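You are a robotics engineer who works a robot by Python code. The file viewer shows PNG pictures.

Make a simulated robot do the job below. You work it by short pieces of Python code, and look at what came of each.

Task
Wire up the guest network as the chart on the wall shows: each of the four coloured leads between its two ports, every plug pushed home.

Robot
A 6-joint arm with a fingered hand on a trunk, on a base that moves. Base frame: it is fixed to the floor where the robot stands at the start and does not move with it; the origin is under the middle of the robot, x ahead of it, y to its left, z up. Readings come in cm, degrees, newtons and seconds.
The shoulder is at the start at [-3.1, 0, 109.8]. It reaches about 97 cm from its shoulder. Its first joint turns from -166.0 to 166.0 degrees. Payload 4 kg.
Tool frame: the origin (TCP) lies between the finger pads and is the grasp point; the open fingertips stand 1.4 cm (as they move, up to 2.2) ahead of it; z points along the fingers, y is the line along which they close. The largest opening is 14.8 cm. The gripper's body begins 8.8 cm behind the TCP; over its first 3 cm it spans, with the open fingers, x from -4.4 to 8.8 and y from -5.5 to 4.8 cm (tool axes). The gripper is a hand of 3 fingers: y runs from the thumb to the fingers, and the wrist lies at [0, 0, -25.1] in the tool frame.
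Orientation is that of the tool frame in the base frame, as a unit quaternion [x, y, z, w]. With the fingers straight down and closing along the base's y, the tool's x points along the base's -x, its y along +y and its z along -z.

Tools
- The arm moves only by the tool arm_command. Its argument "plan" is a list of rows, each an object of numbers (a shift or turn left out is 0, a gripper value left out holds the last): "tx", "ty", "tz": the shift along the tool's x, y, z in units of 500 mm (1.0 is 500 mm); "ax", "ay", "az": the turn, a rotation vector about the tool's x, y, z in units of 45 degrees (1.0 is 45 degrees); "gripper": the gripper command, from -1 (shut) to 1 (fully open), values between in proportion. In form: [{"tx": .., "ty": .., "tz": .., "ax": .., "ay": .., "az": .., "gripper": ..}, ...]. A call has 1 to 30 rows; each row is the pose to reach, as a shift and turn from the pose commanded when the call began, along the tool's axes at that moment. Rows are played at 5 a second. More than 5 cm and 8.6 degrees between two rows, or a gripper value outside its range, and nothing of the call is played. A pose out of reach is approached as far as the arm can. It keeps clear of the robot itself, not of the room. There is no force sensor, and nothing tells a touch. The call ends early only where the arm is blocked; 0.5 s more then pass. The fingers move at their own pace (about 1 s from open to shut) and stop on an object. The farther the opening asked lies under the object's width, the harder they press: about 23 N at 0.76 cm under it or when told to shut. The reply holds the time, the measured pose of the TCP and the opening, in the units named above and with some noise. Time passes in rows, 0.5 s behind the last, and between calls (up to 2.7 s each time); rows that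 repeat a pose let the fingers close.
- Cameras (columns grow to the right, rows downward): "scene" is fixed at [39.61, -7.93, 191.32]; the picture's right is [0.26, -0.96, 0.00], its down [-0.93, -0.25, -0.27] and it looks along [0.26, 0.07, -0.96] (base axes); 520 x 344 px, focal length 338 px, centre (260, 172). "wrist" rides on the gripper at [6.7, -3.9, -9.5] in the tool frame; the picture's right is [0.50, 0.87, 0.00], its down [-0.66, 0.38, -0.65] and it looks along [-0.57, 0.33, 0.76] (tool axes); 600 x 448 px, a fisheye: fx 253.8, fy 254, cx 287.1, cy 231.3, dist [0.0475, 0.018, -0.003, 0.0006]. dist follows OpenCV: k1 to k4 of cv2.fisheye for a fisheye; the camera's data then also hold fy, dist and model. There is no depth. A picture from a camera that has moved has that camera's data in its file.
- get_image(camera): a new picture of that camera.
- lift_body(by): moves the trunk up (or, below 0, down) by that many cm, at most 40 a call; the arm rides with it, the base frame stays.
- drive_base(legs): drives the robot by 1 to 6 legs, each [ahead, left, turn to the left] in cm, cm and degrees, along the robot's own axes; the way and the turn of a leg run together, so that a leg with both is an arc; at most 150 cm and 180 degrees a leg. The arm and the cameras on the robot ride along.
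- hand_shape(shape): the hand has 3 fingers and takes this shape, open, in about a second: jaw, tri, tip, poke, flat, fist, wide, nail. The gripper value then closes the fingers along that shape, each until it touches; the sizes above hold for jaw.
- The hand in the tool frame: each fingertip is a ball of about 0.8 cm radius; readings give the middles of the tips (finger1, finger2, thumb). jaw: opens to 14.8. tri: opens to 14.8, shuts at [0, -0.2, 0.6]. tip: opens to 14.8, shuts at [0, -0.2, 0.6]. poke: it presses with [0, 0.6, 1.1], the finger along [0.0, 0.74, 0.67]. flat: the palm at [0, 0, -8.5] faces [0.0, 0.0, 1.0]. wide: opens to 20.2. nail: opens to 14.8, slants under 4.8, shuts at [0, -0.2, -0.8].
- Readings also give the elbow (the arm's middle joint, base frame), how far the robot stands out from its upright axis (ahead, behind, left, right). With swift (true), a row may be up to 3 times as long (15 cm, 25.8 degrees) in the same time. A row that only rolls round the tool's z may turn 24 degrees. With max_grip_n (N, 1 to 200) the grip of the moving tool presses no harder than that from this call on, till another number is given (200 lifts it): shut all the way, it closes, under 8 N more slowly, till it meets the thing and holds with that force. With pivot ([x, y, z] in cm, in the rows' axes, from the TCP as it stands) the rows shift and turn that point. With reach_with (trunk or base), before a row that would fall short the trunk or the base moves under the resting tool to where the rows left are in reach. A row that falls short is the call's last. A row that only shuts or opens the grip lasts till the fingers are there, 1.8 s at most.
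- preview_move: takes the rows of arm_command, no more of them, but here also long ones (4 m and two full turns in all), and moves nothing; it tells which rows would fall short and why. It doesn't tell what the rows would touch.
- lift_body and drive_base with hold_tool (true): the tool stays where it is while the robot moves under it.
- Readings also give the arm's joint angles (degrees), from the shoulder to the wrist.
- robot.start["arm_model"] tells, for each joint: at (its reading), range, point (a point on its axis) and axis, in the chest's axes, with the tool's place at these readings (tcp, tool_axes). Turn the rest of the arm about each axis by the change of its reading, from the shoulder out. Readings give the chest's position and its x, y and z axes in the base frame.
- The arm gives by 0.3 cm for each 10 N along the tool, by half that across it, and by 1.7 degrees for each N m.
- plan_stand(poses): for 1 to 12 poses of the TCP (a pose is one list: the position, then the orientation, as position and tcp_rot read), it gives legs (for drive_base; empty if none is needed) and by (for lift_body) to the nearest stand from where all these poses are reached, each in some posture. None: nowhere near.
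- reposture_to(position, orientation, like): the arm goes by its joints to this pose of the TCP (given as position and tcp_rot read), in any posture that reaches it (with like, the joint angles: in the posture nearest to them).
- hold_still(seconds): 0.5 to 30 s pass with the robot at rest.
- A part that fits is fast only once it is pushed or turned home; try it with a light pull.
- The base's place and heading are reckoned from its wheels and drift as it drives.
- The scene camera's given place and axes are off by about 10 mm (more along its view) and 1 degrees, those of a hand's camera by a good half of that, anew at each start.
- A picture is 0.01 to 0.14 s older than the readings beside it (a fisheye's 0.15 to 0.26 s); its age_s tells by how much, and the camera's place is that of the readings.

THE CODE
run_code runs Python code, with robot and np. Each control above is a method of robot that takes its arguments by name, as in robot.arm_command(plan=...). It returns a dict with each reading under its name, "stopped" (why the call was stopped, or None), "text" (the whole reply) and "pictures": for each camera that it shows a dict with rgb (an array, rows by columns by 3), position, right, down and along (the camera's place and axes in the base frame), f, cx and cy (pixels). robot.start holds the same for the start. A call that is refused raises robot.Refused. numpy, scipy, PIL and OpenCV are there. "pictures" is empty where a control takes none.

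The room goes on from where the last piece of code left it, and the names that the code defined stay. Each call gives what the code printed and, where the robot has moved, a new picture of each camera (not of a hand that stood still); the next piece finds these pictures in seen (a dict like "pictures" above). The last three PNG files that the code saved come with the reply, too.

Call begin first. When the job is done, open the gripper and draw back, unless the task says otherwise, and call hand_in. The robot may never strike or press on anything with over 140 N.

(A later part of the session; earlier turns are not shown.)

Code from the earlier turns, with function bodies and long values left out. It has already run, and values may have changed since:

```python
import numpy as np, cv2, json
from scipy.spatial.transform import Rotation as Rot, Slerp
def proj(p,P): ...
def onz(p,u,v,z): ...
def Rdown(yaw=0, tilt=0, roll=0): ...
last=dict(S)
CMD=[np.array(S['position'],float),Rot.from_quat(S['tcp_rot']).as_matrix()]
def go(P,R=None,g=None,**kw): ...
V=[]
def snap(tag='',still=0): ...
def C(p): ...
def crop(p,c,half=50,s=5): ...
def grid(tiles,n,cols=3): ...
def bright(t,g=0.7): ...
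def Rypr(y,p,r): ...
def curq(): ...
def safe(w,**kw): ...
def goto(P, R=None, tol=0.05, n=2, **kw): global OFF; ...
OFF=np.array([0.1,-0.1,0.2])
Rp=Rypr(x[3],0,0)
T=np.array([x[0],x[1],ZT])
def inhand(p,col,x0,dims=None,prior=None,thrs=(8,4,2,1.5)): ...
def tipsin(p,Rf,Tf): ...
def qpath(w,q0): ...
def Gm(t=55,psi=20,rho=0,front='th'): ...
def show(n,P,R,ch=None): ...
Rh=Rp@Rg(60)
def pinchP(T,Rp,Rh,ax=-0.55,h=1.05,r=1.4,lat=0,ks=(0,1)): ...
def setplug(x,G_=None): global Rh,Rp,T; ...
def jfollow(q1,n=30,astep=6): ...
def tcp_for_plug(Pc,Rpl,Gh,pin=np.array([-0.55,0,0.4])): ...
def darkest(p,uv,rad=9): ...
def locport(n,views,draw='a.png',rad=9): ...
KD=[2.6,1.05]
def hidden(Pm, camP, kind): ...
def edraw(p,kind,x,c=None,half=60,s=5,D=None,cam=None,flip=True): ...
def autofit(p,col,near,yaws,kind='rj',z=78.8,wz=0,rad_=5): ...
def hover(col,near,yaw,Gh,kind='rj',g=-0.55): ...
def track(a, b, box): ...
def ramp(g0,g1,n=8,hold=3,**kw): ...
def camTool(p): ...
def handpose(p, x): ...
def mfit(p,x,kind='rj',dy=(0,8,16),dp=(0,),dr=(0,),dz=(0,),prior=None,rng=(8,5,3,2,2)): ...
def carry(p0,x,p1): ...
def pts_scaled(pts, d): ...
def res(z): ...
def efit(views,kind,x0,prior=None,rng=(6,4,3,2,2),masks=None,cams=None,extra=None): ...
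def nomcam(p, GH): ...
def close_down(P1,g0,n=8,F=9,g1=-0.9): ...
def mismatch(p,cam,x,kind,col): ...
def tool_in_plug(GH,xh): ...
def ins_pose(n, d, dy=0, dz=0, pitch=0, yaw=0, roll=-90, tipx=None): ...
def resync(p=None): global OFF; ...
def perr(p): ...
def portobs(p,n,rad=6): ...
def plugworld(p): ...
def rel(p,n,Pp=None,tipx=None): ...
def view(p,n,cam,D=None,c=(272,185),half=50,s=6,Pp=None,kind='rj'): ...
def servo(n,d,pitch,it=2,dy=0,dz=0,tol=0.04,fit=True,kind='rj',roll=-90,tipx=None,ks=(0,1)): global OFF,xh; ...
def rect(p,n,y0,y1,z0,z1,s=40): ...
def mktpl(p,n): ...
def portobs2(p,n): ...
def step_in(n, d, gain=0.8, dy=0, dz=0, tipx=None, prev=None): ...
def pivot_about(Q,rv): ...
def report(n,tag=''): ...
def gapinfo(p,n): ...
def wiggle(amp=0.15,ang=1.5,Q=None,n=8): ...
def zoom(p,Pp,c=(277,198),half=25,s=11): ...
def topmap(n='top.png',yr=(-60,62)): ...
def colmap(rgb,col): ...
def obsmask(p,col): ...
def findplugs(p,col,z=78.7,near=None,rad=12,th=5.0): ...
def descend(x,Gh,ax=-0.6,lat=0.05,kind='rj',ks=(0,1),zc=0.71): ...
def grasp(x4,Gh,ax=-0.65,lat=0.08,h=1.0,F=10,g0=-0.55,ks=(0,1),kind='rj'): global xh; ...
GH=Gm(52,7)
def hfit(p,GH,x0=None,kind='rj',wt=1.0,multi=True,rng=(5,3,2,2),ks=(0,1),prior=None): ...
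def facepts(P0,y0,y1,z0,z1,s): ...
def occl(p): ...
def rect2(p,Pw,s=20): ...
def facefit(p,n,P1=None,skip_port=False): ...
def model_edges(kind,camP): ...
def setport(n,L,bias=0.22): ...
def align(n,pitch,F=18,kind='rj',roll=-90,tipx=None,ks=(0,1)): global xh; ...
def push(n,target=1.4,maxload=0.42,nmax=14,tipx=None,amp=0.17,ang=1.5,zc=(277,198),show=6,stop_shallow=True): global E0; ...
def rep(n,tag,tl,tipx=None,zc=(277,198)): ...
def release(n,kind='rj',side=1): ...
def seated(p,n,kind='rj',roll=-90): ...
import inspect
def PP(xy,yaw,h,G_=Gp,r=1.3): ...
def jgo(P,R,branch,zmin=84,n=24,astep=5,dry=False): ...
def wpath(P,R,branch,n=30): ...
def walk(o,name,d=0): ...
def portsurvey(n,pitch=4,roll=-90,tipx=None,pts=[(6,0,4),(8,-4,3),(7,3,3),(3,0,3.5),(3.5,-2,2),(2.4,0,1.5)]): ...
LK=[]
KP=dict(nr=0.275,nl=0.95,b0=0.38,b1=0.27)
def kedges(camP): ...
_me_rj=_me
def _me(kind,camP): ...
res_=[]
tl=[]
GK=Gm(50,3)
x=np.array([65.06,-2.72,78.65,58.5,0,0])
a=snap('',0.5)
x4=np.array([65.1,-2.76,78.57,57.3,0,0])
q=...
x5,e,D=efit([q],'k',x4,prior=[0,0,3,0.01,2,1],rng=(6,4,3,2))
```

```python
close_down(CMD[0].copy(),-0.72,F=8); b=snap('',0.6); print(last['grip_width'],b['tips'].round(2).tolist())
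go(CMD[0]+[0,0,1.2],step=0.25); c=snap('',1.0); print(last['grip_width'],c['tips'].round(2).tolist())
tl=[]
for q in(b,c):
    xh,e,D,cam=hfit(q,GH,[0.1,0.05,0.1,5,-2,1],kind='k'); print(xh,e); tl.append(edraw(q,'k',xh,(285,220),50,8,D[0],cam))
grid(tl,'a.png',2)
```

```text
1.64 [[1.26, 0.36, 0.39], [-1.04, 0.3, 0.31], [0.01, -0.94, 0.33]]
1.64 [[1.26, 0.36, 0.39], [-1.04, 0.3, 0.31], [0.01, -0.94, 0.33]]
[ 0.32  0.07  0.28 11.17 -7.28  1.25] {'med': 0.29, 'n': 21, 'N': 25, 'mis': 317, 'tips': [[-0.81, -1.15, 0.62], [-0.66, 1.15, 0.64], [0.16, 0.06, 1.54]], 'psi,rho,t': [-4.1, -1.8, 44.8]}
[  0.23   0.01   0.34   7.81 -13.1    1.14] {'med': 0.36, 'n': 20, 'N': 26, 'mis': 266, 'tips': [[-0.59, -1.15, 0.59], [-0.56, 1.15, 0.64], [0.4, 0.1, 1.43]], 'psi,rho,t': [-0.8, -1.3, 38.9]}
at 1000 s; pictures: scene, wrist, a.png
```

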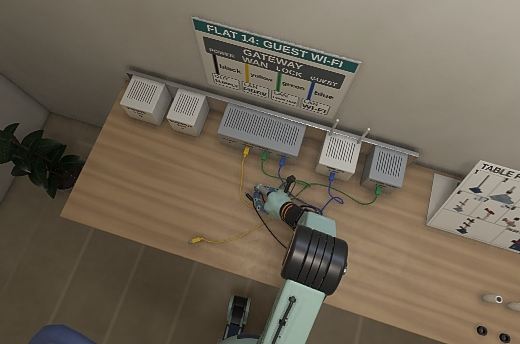

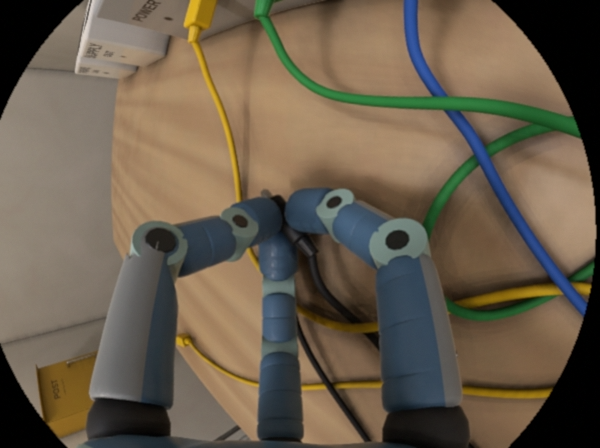

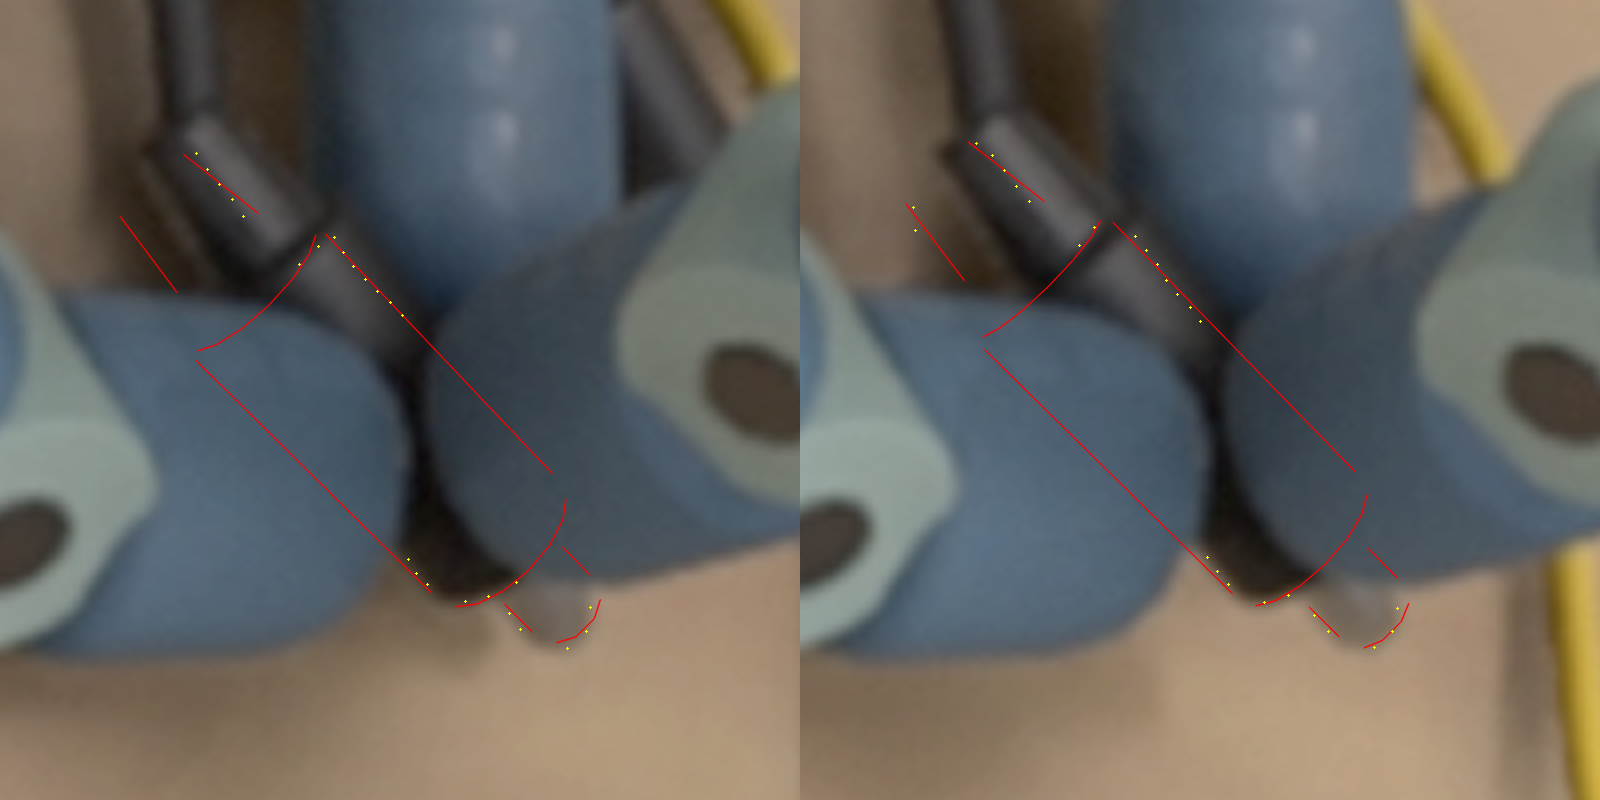

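```python
def kfit(p,x0,GH_=None,rng=(4,3,2,2),prior=None,wt=1.0,multi=True):
    GH_=GH if GH_ is None else GH_
    cam,o=nomcam(p,GH_); tips=o+p['tips']@GH_.T
    def ex(x):
        q=(tips-x[:3])@Rypr(x[3],x[4],0); return np.r_[np.full(6,wt*(q[0,1]+q[1,1])/2/0.1),x[5]*3]
    x0=np.array(x0,float); x0[5]=0; R_=[]
    S_=[np.zeros(6)]+([np.array(s,float) for s in([.15,0,0,0,0,0],[-.15,0,0,0,0,0],[0,0,.15,0,0,0],[0,0,-.15,0,0,0],[0,0,0,4,0,0],[0,0,0,-4,0,0],[0,0,0,0,4,0],[0,0,0,0,-4,0])] if multi else [])
    for s in S_:
        r=efit([p],'k',x0+s,cams=[cam],extra=ex,rng=rng,prior=prior if prior is not None else [0,0,0,0.05,0.05,1]); R_.append((r[1]['n']-r[1]['med']*5,r))
    x,e,D=max(R_,key=lambda a:a[0])[1]; e['tips']=((tips-x[:3])@Rypr(*x[3:])).round(2).tolist()
    Gq=Rypr(*x[3:]).T@GH_@Rdown(90).T; y,pt,ro=Rot.from_matrix(Gq).as_euler('ZXY',degrees=True); e['psi,rho,t']=np.array([y,pt,-ro]).round(1).tolist(); e.pop('sd')
    return x,e,D,cam
go(CMD[0]+[0,0,3],step=0.6); d_=snap('',0.6); tl=[]
for q in(c,d_):
    xh,e,D,cam=kfit(q,[0.1,0.1,0.25,4,-2,0]); print(xh,e,q['tips'].round(2).tolist()); tl.append(edraw(q,'k',xh,(285,220),50,8,D[0],cam))
grid(tl,'a.png',2)
```

```text
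[ 0.11 -0.04  0.66  6.14 -5.34  0.  ] {'med': 0.15, 'n': 24, 'N': 24, 'tips': [[-0.54, -1.15, 0.16], [-0.59, 1.15, 0.26], [0.29, 0.12, 1.15]], 'psi,rho,t': [0.9, 0.1, 46.7]} [[1.26, 0.36, 0.39], [-1.04, 0.3, 0.31], [0.01, -0.94, 0.33]]
[ 0.14 -0.03  0.64  6.72 -7.17  0.  ] {'med': 0.34, 'n': 17, 'N': 19, 'tips': [[-0.57, -1.14, 0.2], [-0.59, 1.15, 0.3], [0.3, 0.11, 1.16]], 'psi,rho,t': [0.3, 0.0, 44.8]} [[1.26, 0.36, 0.39], [-1.04, 0.3, 0.31], [0.01, -0.94, 0.33]]
at 1002 s; pictures: scene, wrist, a.png
```

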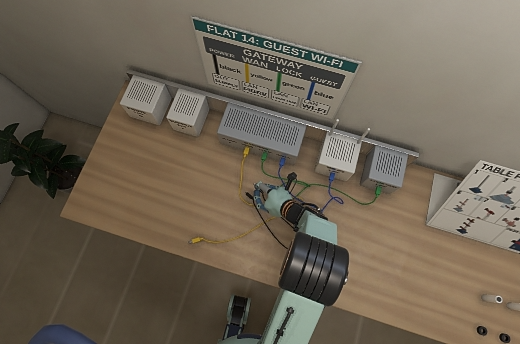

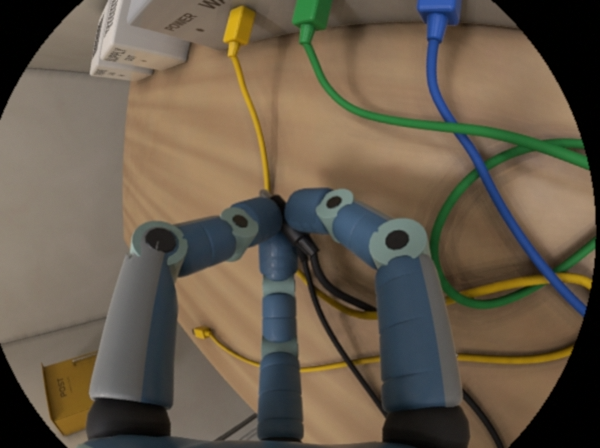

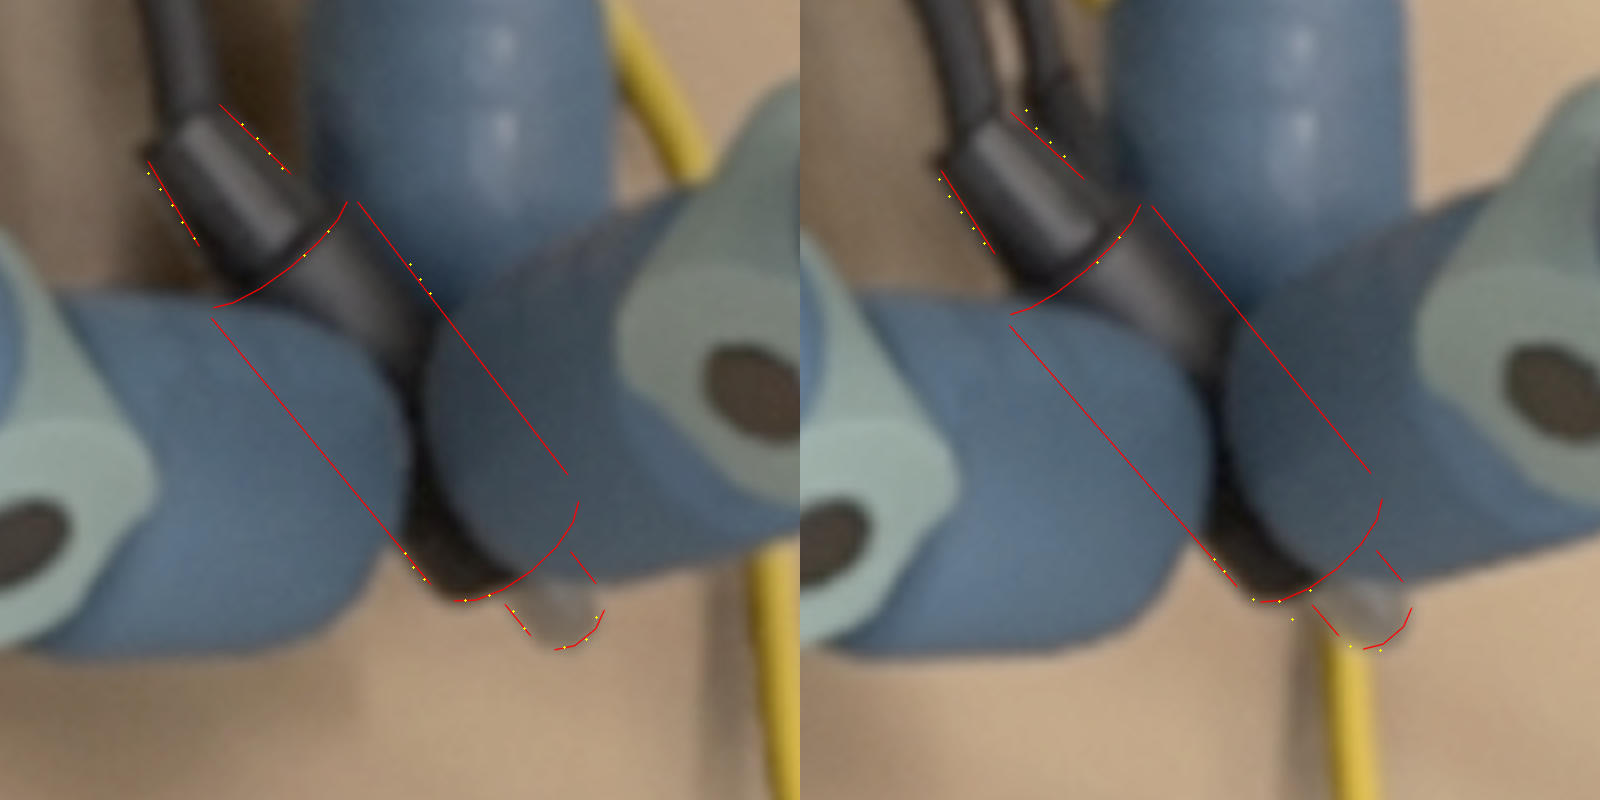

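```python
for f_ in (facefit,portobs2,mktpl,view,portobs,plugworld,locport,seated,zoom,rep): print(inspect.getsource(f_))
n='POWER'; xh=np.array([0.11,-0.04,0.66,6.0,-4.8,0]); TK=KD[0]/2+0.9; RK=-55
o,Gt=tool_in_plug(GH,xh)
safe([(CMD[0]+[-2,2,6],CMD[1])],step=1.2)
P,R=ins_pose(n,7,0,5,pitch=0,roll=RK,tipx=TK); show('p',P,R); show('in',*ins_pose(n,0,0,0,pitch=0,roll=RK,tipx=TK))
w=wpath(P+[-3,0,1],R,1)
for P_,R_ in w[::3]: print(P_.round(1),Rot.from_matrix(R_@Gt.T).as_euler('ZYX',degrees=True).round())
```

```text
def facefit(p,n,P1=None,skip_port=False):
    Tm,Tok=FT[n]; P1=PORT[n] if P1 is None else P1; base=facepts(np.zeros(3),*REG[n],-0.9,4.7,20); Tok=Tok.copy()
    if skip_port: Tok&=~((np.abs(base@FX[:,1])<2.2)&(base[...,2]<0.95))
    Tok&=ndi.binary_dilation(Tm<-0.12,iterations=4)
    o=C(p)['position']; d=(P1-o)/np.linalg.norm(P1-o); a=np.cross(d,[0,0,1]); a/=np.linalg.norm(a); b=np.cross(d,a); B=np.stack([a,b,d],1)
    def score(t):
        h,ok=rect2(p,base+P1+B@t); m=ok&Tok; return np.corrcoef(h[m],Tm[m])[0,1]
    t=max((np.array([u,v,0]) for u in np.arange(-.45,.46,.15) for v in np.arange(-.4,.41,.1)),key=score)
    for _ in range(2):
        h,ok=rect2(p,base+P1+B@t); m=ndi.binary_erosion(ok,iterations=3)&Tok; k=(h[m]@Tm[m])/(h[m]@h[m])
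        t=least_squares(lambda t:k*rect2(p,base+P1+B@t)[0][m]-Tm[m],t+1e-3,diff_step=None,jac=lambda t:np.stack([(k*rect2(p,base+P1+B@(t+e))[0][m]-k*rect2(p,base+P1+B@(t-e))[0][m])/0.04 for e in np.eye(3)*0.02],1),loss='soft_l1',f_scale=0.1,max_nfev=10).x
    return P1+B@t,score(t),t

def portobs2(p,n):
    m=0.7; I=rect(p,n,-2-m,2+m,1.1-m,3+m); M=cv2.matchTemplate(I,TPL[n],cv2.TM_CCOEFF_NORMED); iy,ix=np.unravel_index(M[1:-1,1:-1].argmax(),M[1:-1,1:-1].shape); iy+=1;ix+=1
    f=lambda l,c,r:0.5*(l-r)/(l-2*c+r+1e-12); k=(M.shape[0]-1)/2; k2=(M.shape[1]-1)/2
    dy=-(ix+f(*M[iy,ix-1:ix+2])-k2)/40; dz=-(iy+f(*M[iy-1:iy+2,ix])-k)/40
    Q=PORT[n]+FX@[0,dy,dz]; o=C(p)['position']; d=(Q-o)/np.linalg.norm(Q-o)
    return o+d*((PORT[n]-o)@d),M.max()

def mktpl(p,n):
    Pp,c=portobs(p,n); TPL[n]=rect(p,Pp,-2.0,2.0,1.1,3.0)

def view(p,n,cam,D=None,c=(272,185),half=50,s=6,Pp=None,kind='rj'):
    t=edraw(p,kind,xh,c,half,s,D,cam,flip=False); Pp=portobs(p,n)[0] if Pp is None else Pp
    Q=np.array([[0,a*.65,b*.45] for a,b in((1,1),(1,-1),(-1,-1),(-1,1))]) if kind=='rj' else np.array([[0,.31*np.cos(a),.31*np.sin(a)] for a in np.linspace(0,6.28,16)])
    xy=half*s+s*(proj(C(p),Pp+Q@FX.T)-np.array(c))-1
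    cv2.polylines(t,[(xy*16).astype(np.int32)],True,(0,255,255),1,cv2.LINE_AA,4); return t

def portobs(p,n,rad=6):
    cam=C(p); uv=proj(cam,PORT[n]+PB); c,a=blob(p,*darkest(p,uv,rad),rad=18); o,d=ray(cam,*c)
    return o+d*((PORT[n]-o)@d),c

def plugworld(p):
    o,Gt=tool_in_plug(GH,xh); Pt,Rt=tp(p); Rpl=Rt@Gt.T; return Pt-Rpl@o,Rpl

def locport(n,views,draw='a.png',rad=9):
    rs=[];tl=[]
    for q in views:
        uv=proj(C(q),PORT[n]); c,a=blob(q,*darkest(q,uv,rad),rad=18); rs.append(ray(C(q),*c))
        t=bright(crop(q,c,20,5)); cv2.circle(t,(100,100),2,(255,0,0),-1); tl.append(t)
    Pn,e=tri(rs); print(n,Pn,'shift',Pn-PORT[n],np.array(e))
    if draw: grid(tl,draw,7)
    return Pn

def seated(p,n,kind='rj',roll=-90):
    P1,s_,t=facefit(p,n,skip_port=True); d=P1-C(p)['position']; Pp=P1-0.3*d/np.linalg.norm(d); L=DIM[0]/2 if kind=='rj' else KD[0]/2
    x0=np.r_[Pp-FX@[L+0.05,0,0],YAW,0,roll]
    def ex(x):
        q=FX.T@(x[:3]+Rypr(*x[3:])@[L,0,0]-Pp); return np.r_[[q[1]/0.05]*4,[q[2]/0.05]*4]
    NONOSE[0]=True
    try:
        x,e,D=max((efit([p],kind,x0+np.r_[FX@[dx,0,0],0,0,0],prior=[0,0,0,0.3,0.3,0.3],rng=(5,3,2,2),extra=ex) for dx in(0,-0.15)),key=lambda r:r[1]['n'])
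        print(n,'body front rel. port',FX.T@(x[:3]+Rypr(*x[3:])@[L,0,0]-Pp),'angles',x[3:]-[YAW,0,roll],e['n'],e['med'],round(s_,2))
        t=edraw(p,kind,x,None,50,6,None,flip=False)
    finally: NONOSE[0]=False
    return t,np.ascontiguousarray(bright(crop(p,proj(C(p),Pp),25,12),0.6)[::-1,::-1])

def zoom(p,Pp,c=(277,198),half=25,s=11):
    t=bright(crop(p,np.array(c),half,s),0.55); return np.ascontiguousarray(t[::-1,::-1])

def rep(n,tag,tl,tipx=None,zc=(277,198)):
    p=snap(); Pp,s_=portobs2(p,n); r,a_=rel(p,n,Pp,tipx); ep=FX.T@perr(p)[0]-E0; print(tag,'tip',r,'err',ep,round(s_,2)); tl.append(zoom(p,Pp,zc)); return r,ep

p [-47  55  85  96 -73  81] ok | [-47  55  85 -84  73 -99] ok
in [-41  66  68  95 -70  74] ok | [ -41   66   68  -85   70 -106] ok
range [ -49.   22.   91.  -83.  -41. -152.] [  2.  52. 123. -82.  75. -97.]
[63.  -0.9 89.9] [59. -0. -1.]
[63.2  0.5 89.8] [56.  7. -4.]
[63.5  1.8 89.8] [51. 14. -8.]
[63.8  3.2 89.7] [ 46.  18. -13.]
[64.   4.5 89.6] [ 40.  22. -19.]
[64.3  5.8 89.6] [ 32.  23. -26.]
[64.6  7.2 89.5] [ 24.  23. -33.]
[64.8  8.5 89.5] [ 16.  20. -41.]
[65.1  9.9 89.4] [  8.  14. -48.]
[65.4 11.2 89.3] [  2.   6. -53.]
at 1004 s; pictures: scene, wrist
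```

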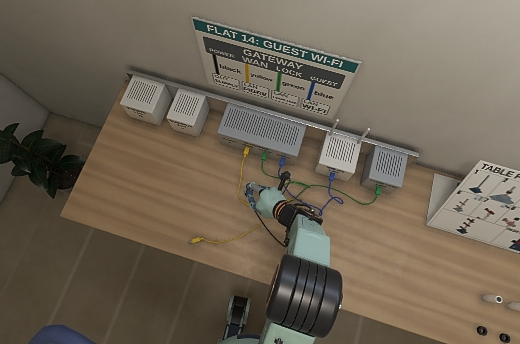

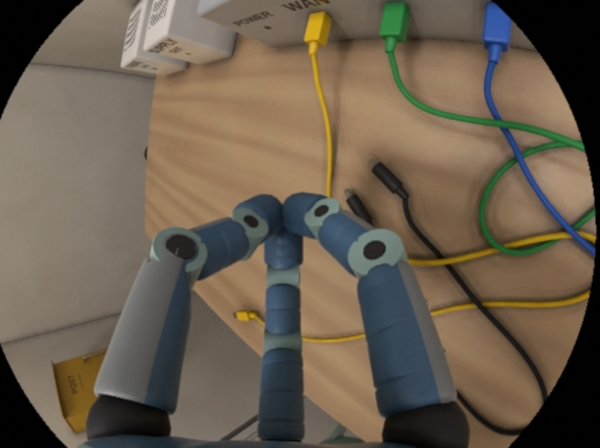

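```python
q=snap('',0.5); print(onz(C(q),385,175,78.55),onz(C(q),374,162,78.55),onz(C(q),403,195,78.55))
ramp(-1,-0.62,5,hold=1,max_grip_n=200)
c0=onz(C(q),385,175,78.55); dv=onz(C(q),374,162,78.55)-onz(C(q),403,195,78.55); yw=np.degrees(np.arctan2(dv[1],dv[0]))
x,e,D=mfit(q,np.r_[c0,yw,0,0],'k',dy=(0,-8,8),prior=[0,0,50,0.01,2,1],rng=(5,3,2)); print(x,e)
def khover(x,G_,g=None):
    setplug(x,G_)
    safe([(pinchP(T,Rp,Rh,h=5,lat=-2,ax=-1.5)-OFF,Rh),(pinchP(T,Rp,Rh,h=3.6,lat=-2,ax=-1.5)-OFF,Rh)],step=1.5); p=snap('',0.6)
    x,e,D=mfit(p,np.r_[x[:2],78.55,x[3],0,0],'k',dy=(0,-6,6),prior=[0,0,50,0.01,2,1],rng=(8,5,3,2)); print('hover',x,e); return p,x,D
p,x,D=khover(x,GK)
grid([edraw(p,'k',x,None,50,7,D[0])],'a.png',1)
```

```text
[66.11 -1.17 78.55] [66.96  0.02 78.55] [64.93 -3.04 78.55]
[66.01 -1.45 78.55 59.51 -0.02 -0.  ] {'med': 0.03, 'n': 64, 'N': 64, 'sd': array([0.01, 0.02, 0.01, 0.45, 0.25, 0.5 ])}
hover [65.98 -1.45 78.55 58.93 -0.04  0.  ] {'med': 0.32, 'n': 66, 'N': 68, 'sd': array([0.01, 0.02, 0.01, 0.51, 0.25, 0.5 ])}
at 1009 s; pictures: scene, wrist, a.png
```

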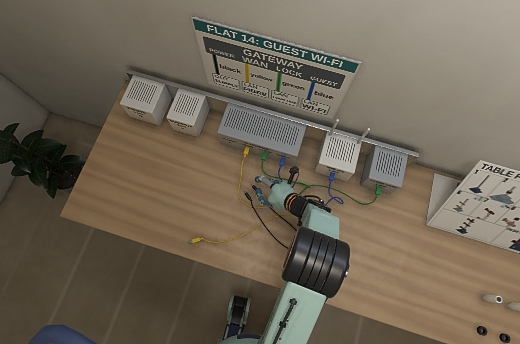

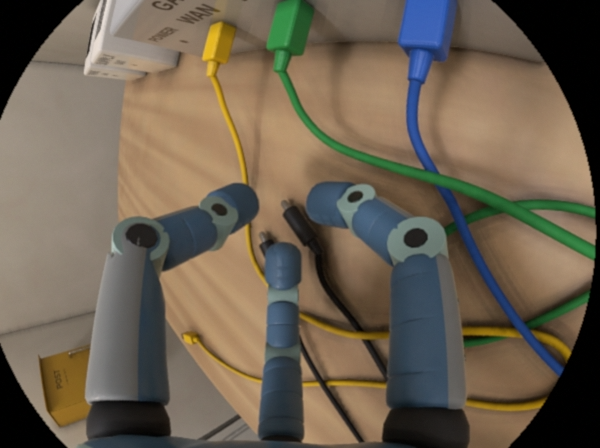

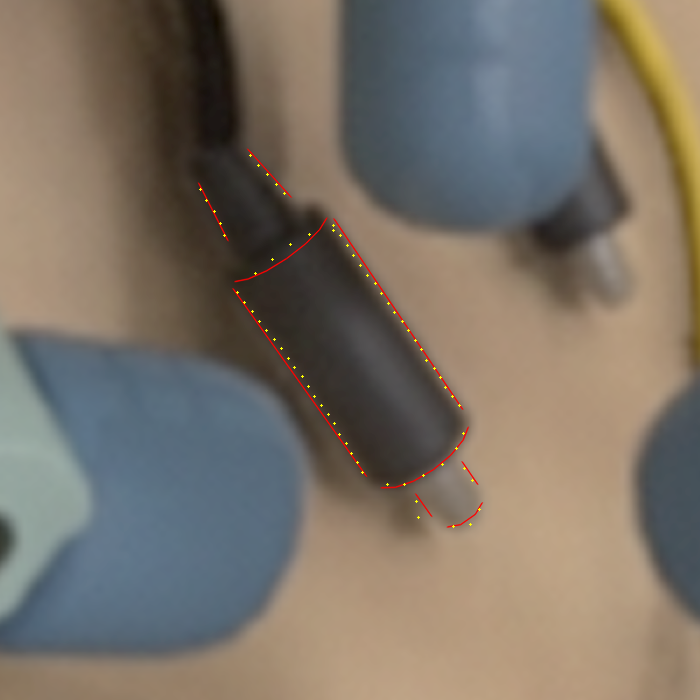

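```python
def kdesc(x,G_,ax=-0.55,h=0.72,g=-0.72,zc=78.55):
    setplug(x,G_)
    safe([(pinchP(T,Rp,Rh,h=3.2,ax=ax)-OFF,Rh)],step=1)
    a=goto(pinchP(T,Rp,Rh,h=1.5,ax=ax),Rh,n=1,step=0.4); a=snap('',0.5)
    x4,e,D=efit([a],'k',np.r_[x[:2],zc,x[3],0,0],prior=[0,0,5,0.01,2,1],rng=(6,4,3,2)); print('down',x4,e['n'],e['med']); setplug(x4,G_)
    ramp(-0.62,g,4,hold=1); go(pinchP(T,Rp,Rh,h=h,ax=ax)-OFF,Rh,step=0.2)
    return x4
x4=kdesc(x,GK); tl=[]; g0=-0.72
for g in(-0.78,-0.83,-0.87,-0.9):
    ramp(g0,g,3,hold=3); g0=g; q=snap('',1.0); print(g,last['grip_width'],q['tips'].round(2).tolist()); tl.append(bright(crop(q,(285,220),50,6)))
grid(tl,'a.png',2)
```

```text
down [66.04 -1.73 78.85 68.07 -0.04 -0.  ] 31 0.39
-0.78 1.66 [[1.34, 0.85, 0.48], [-1.36, 0.85, 0.48], [-0.08, -1.64, 0.64]]
-0.83 1.22 [[1.28, 0.7, 0.6], [-1.31, 0.7, 0.58], [0.01, -1.56, 0.54]]
-0.87 1.07 [[1.21, 0.59, 0.53], [-1.19, 0.66, 0.59], [0.01, -1.29, 0.59]]
-0.9 0.86 [[1.12, 0.64, 0.65], [-1.15, 0.54, 0.62], [0.04, -1.11, 0.57]]
at 1026 s; pictures: scene, wrist, a.png
```

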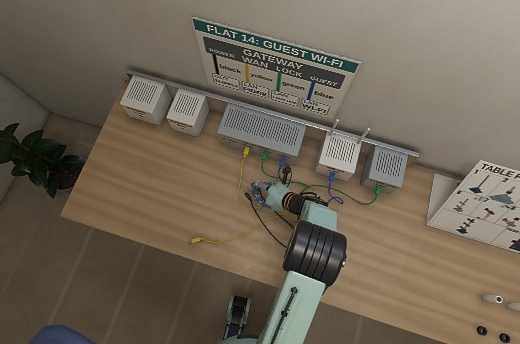

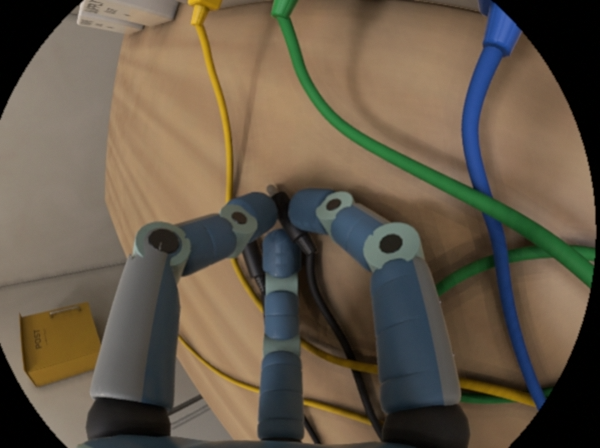

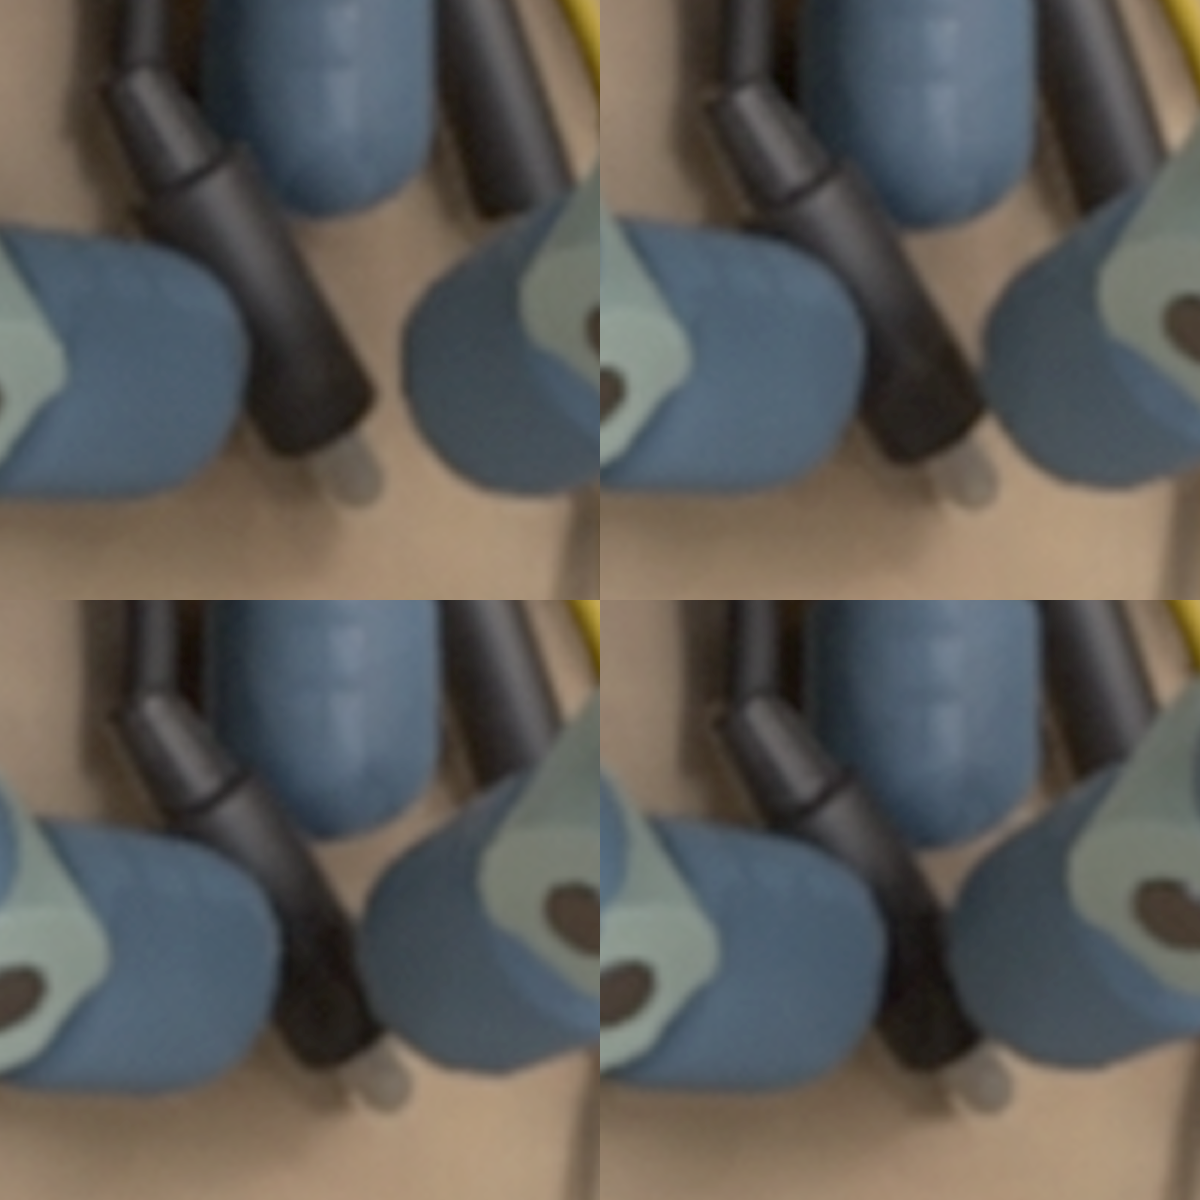

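```python
print('camera',C(V[-1])['position'],'tips',tipsin(V[-1],np.eye(3),np.zeros(3)))
go(CMD[0]+[0,0,0.7],step=0.2); tl=[]; Q_=[]
for s_ in(0.5,3,6,10):
    q=snap('',s_); Q_.append(q); print(last['grip_width'],q['tips'].round(2).tolist()); tl.append(bright(crop(q,(285,220),50,6)))
grid(tl,'a.png',2)
```

```text
camera [71.22 -8.9  88.4 ] tips [[67.18 -2.55 78.9 ]
 [65.05 -1.77 79.  ]
 [66.51 -1.2  80.3 ]]
0.85 [[1.19, 0.56, 0.62], [-1.17, 0.62, 0.6], [0.04, -1.11, 0.57]]
0.75 [[1.06, 0.56, 0.64], [-1.17, 0.62, 0.6], [0.04, -1.11, 0.57]]
0.84 [[1.04, 0.57, 0.61], [-1.17, 0.62, 0.6], [0.04, -1.11, 0.57]]
0.84 [[1.04, 0.57, 0.61], [-1.05, 0.63, 0.61], [0.04, -1.11, 0.57]]
at 1047 s; pictures: scene, wrist, a.png
```

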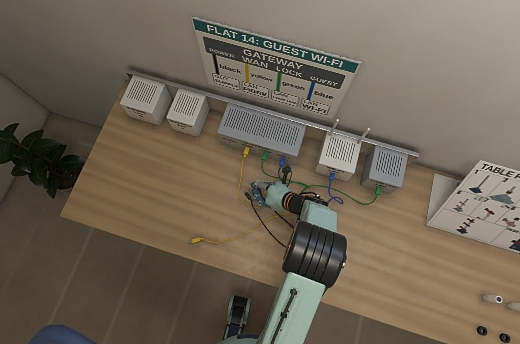

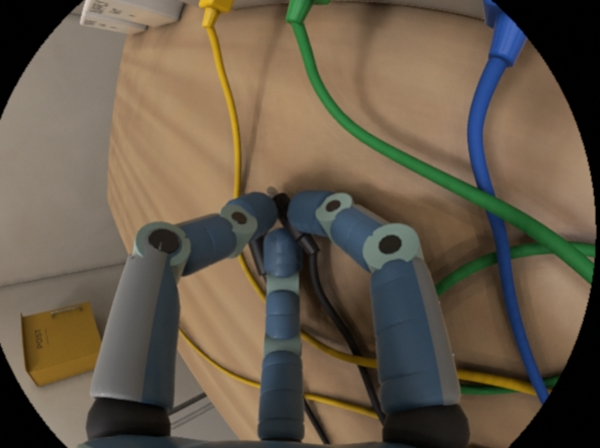

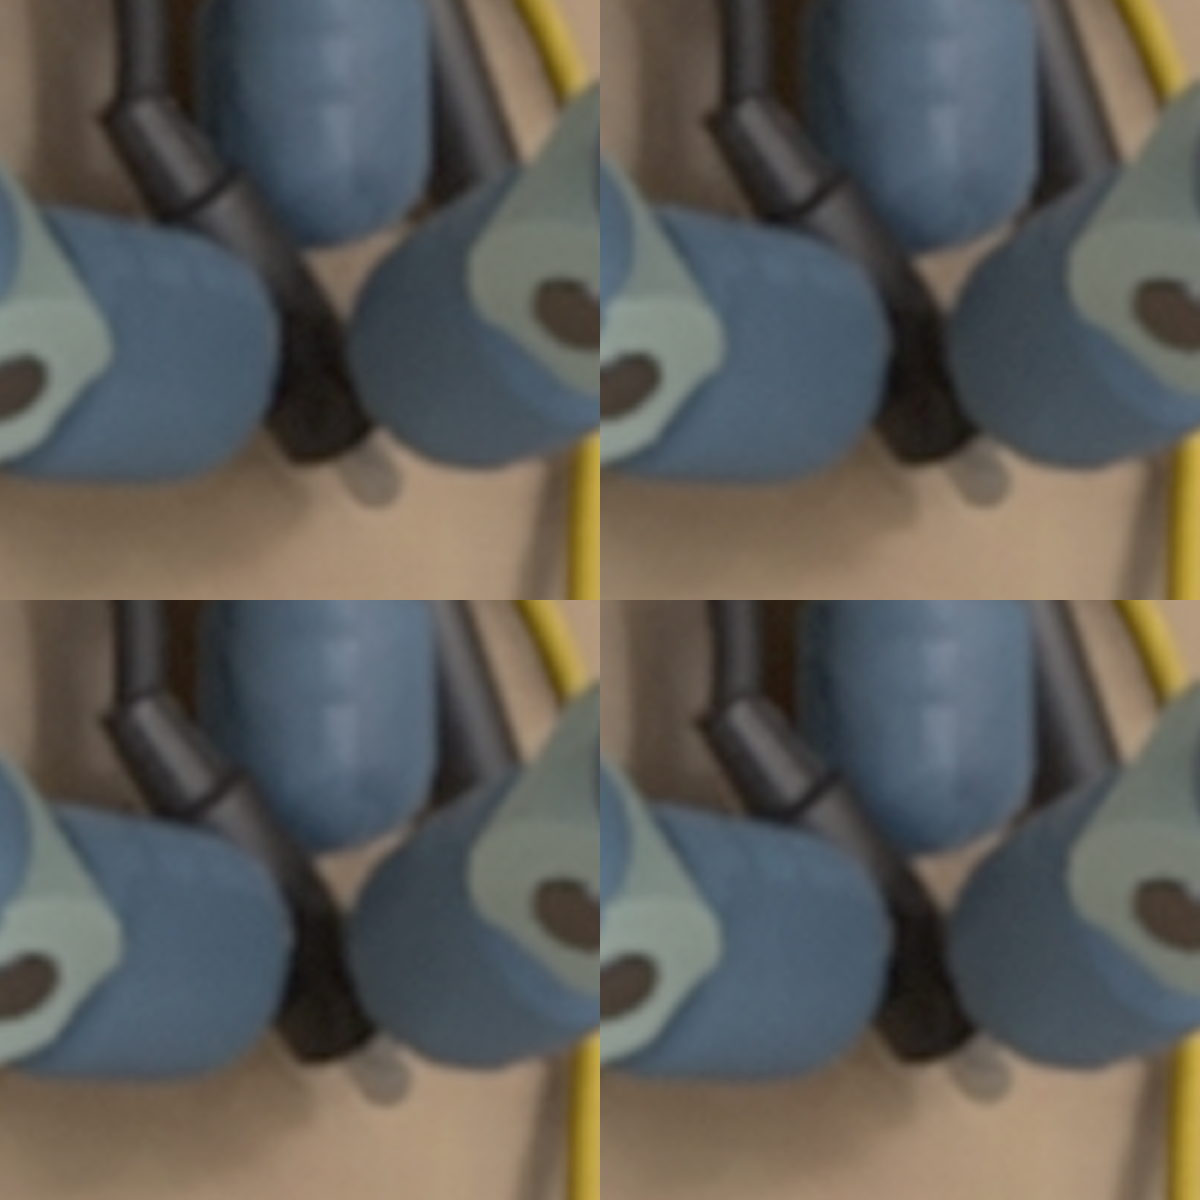

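```python
go(CMD[0]+[0,0,1.2],step=0.3); q=snap('',0.5)
xh,e,D,cam=kfit(q,[0.3,0.1,0.2,0,-2,0]); print(xh,e,q['tips'].round(2).tolist(),last['grip_width'])
tl=[edraw(q,'k',xh,(285,220),50,7,D[0],cam)]
for qq in (LK[2],LK[3]):
    x2,e2,D2=mfit(qq,np.array([61.2,-0.3,78.55,57,0,0]),'k',dy=(0,-6,6),prior=[0,0,50,0.01,2,1],rng=(10,7,5,3,2)); print('k2',x2,e2); tl.append(edraw(qq,'k',x2,None,50,7,D2[0]))
tl.append(edraw(q,'k',x2,None,50,7))
grid(tl,'a.png',2); print(plugworld(q)[0],Rot.from_matrix(plugworld(q)[1]).as_euler('ZYX',degrees=True),curq())
```

```text
[ 0.4   0.12  0.01  4.16 -4.65 -0.  ] {'med': 0.26, 'n': 21, 'N': 25, 'tips': [[-0.74, -1.09, 0.51], [-0.9, 1.08, 0.52], [0.32, -0.04, 1.78]], 'psi,rho,t': [2.8, 0.2, 47.4]} [[1.04, 0.57, 0.61], [-1.13, 0.61, 0.57], [0.04, -1.11, 0.57]] 0.84
k2 [61.18  0.22 78.55 54.37 -0.01 -0.01] {'med': 0.33, 'n': 43, 'N': 51, 'sd': array([0.02, 0.03, 0.01, 0.84, 0.25, 0.5 ])}
k2 [61.12  0.31 78.55 54.74  0.   -0.01] {'med': 0.47, 'n': 42, 'N': 52, 'sd': array([0.02, 0.03, 0.01, 0.81, 0.25, 0.5 ])}
[66.27 -1.31 80.31] [68.07 -2.89  0.03] [   5.7   45.   106.4  -93.7  -49.4 -153.8]
at 1049 s; pictures: scene, wrist, a.png
```

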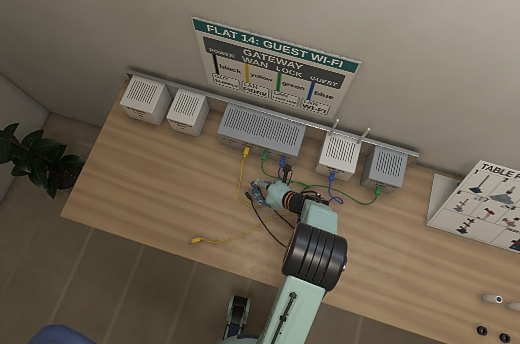

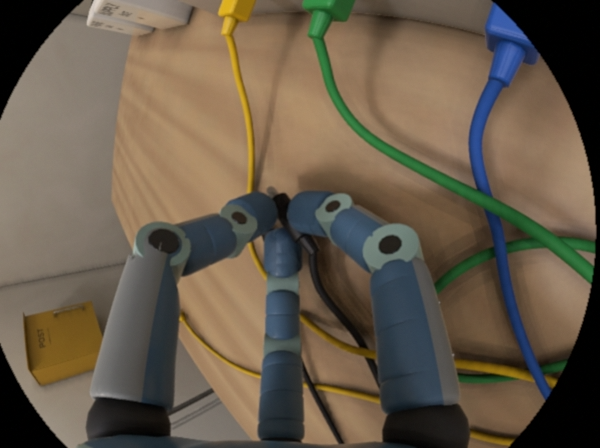

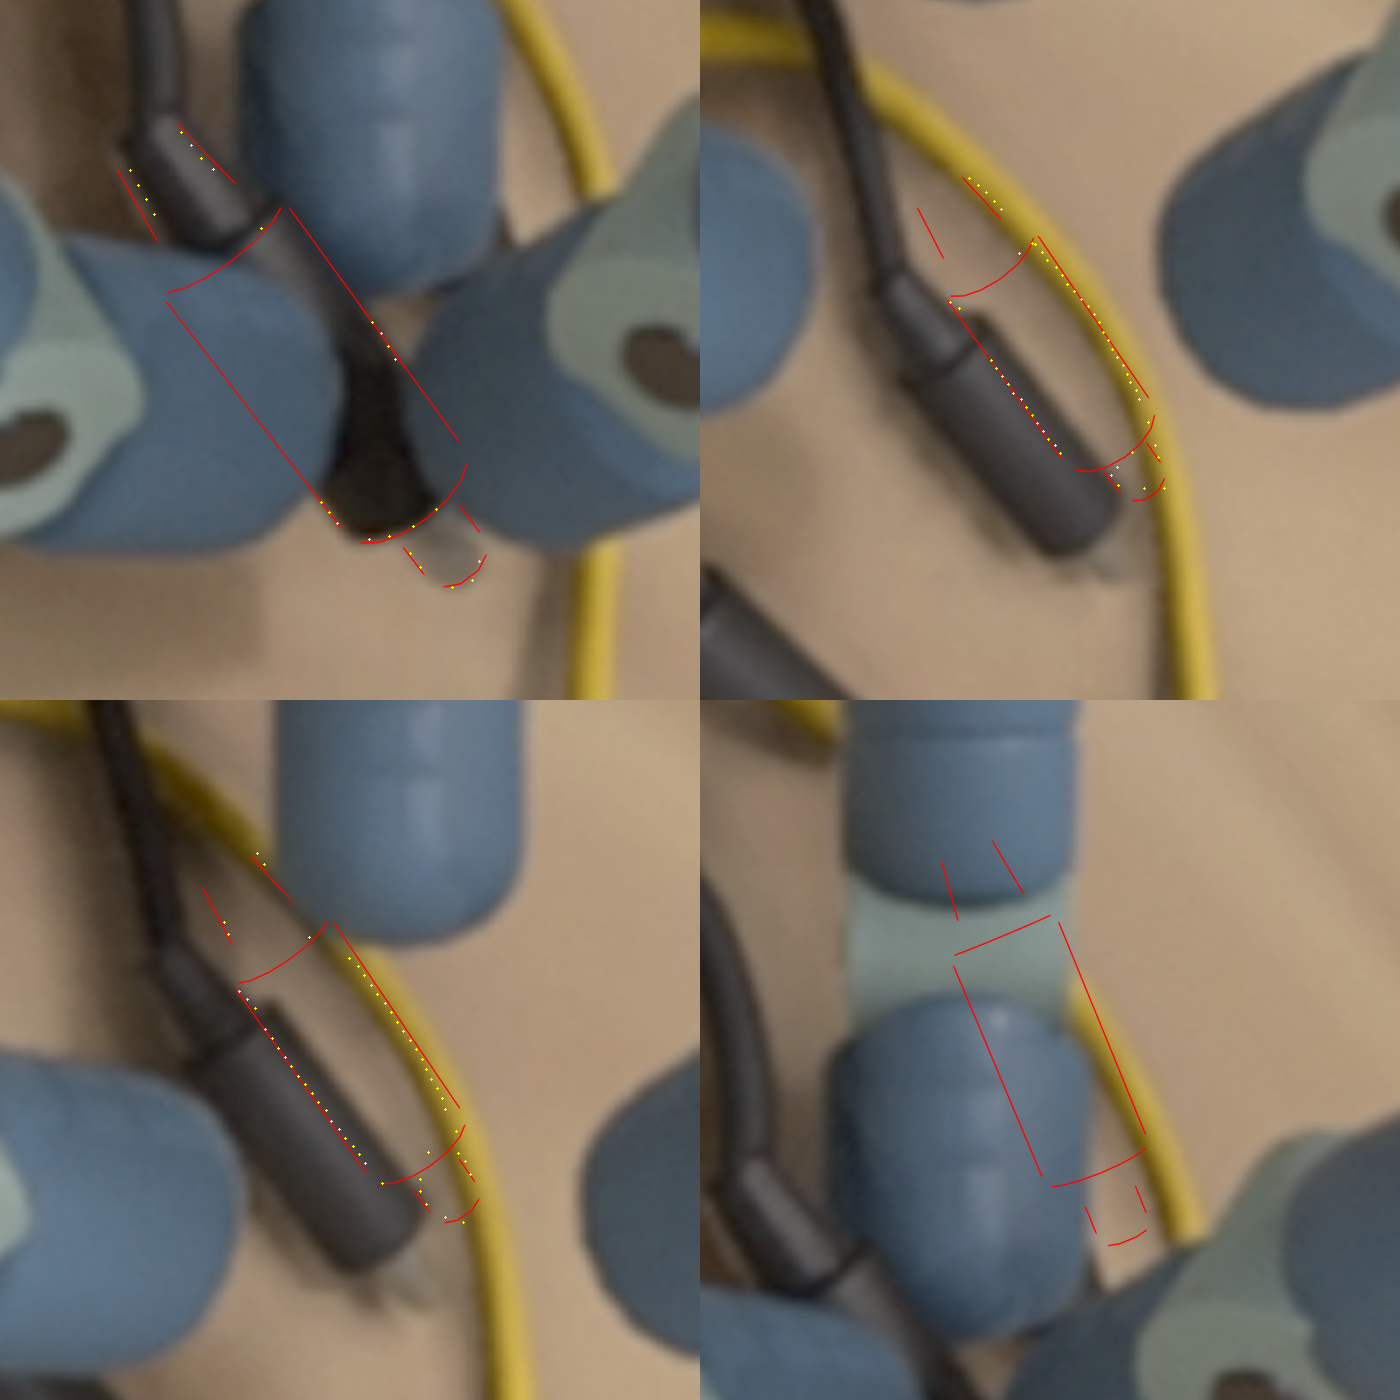

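```python
tl=[]; X2=[]
for qq in (LK[2],LK[3]):
    uv=proj(C(qq),x2[:3])-np.array([1015-1050,440-355])/7; c0=onz(C(qq),*uv,78.55)
    xx,e2,D2=mfit(qq,np.r_[c0,57,0,0],'k',dy=(0,-6,6),prior=[0,0,50,0.01,2,1],rng=(6,4,3,2)); print('k2',xx,e2); tl.append(edraw(qq,'k',xx,None,50,6,D2[0])); X2.append(xx)
x2=np.mean(X2,0)
tl.append(edraw(Q_[-1],'k',x2,None,50,6)); tl.append(edraw(p,'k',x2,None,50,6))
grid(tl,'a.png',2)
```

```text
k2 [62.19 -0.14 78.55 56.79 -0.05 -0.  ] {'med': 0.12, 'n': 65, 'N': 65, 'sd': array([0.01, 0.02, 0.01, 0.48, 0.26, 0.5 ])}
k2 [62.14 -0.06 78.55 56.27 -0.06 -0.  ] {'med': 0.02, 'n': 53, 'N': 54, 'sd': array([0.01, 0.02, 0.01, 0.49, 0.26, 0.5 ])}
at 1049 s; pictures: a.png
```

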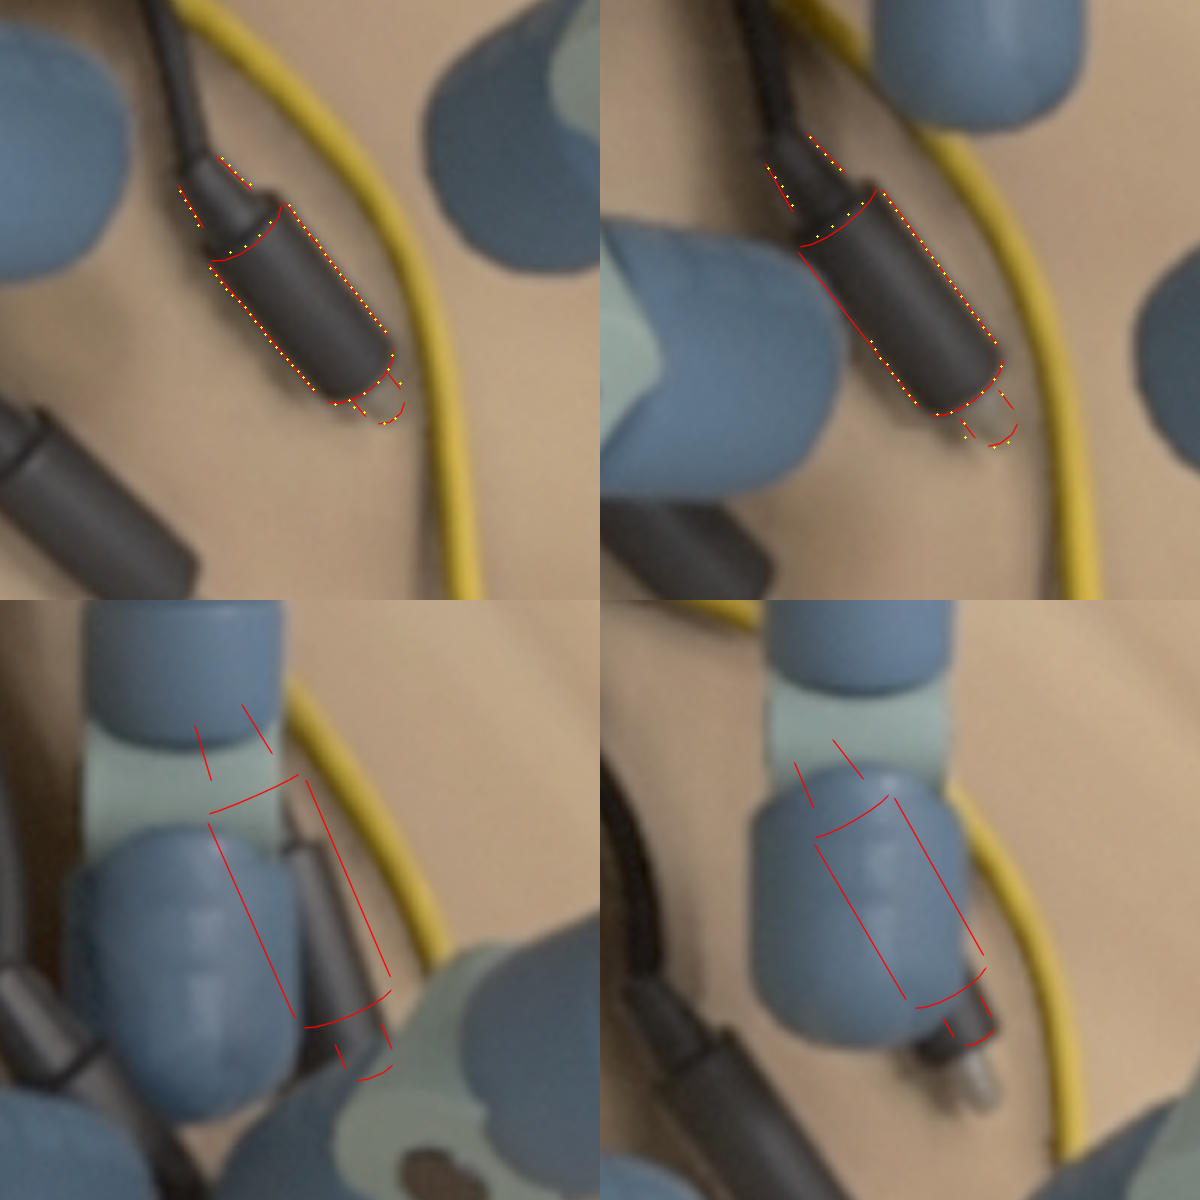

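```python
def plug_to(c,yaw,pitch=0,roll=0):
    o,Gt=tool_in_plug(GH,xh); Rpl=Rypr(yaw,pitch,roll); return np.array(c,float)+Rpl@o,Rpl@Gt
u=np.array([np.cos(np.radians(57)),np.sin(np.radians(57)),0])
P,R=plug_to(np.array([62.8,0.7,81.0])-4.2*u,62); show('a',P,R); show('b',*plug_to([62.8,0.7,79.6],62)); show('c',*plug_to([62.8,0.7,79.6],62,pitch=-12)); show('c',*plug_to([62.8,0.7,79.6],68,pitch=-12))
safe([(CMD[0]+[0,0,0.7],CMD[1]),(P-OFF,R)],step=0.7,astep=2); q=snap('',0.5)
xx,e,D,cam=kfit(q,xh); print(xx,e,q['tips'].round(2).tolist(),last['grip_width'])
x2,e2,D2=mfit(q,np.array([62.8,0.7,78.55,57,0,0]),'k',dy=(0,-6,6),prior=[0,0,50,0.01,2,1],rng=(8,5,3,2)); print('k2',x2,e2)
grid([edraw(q,'k',xx,(285,220),50,7,D[0],cam),edraw(q,'k',x2,None,50,7,D2[0])],'a.png',2)
```

```text
a [   7   38  122  -82  -46 -164] ok | [  7  38 122  98  46  16] ok
b [   2   41  117  -79  -44 -163] ok | [  2  41 117 101  44  17] ok
c [   6   47  117  -75  -58 -173] NO | [  6  47 117 105  58   7] ok
c [   7   48  113  -83  -59 -168] ok | [  7  48 113  97  59  12] ok
[ 0.34  0.08  0.11  4.45 -5.93 -0.  ] {'med': 0.32, 'n': 24, 'N': 28, 'tips': [[-0.68, -1.05, 0.43], [-0.77, 1.05, 0.49], [0.41, -0.0, 1.67]], 'psi,rho,t': [2.5, 0.3, 46.1]} [[1.04, 0.57, 0.61], [-1.06, 0.53, 0.58], [0.04, -1.11, 0.57]] 0.86
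k2 [63.    0.39 78.55 32.29  0.03  0.  ] {'med': 0.4, 'n': 38, 'N': 51, 'sd': array([0.02, 0.02, 0.01, 0.9 , 0.25, 0.5 ])}
at 1052 s; pictures: scene, wrist, a.png
```

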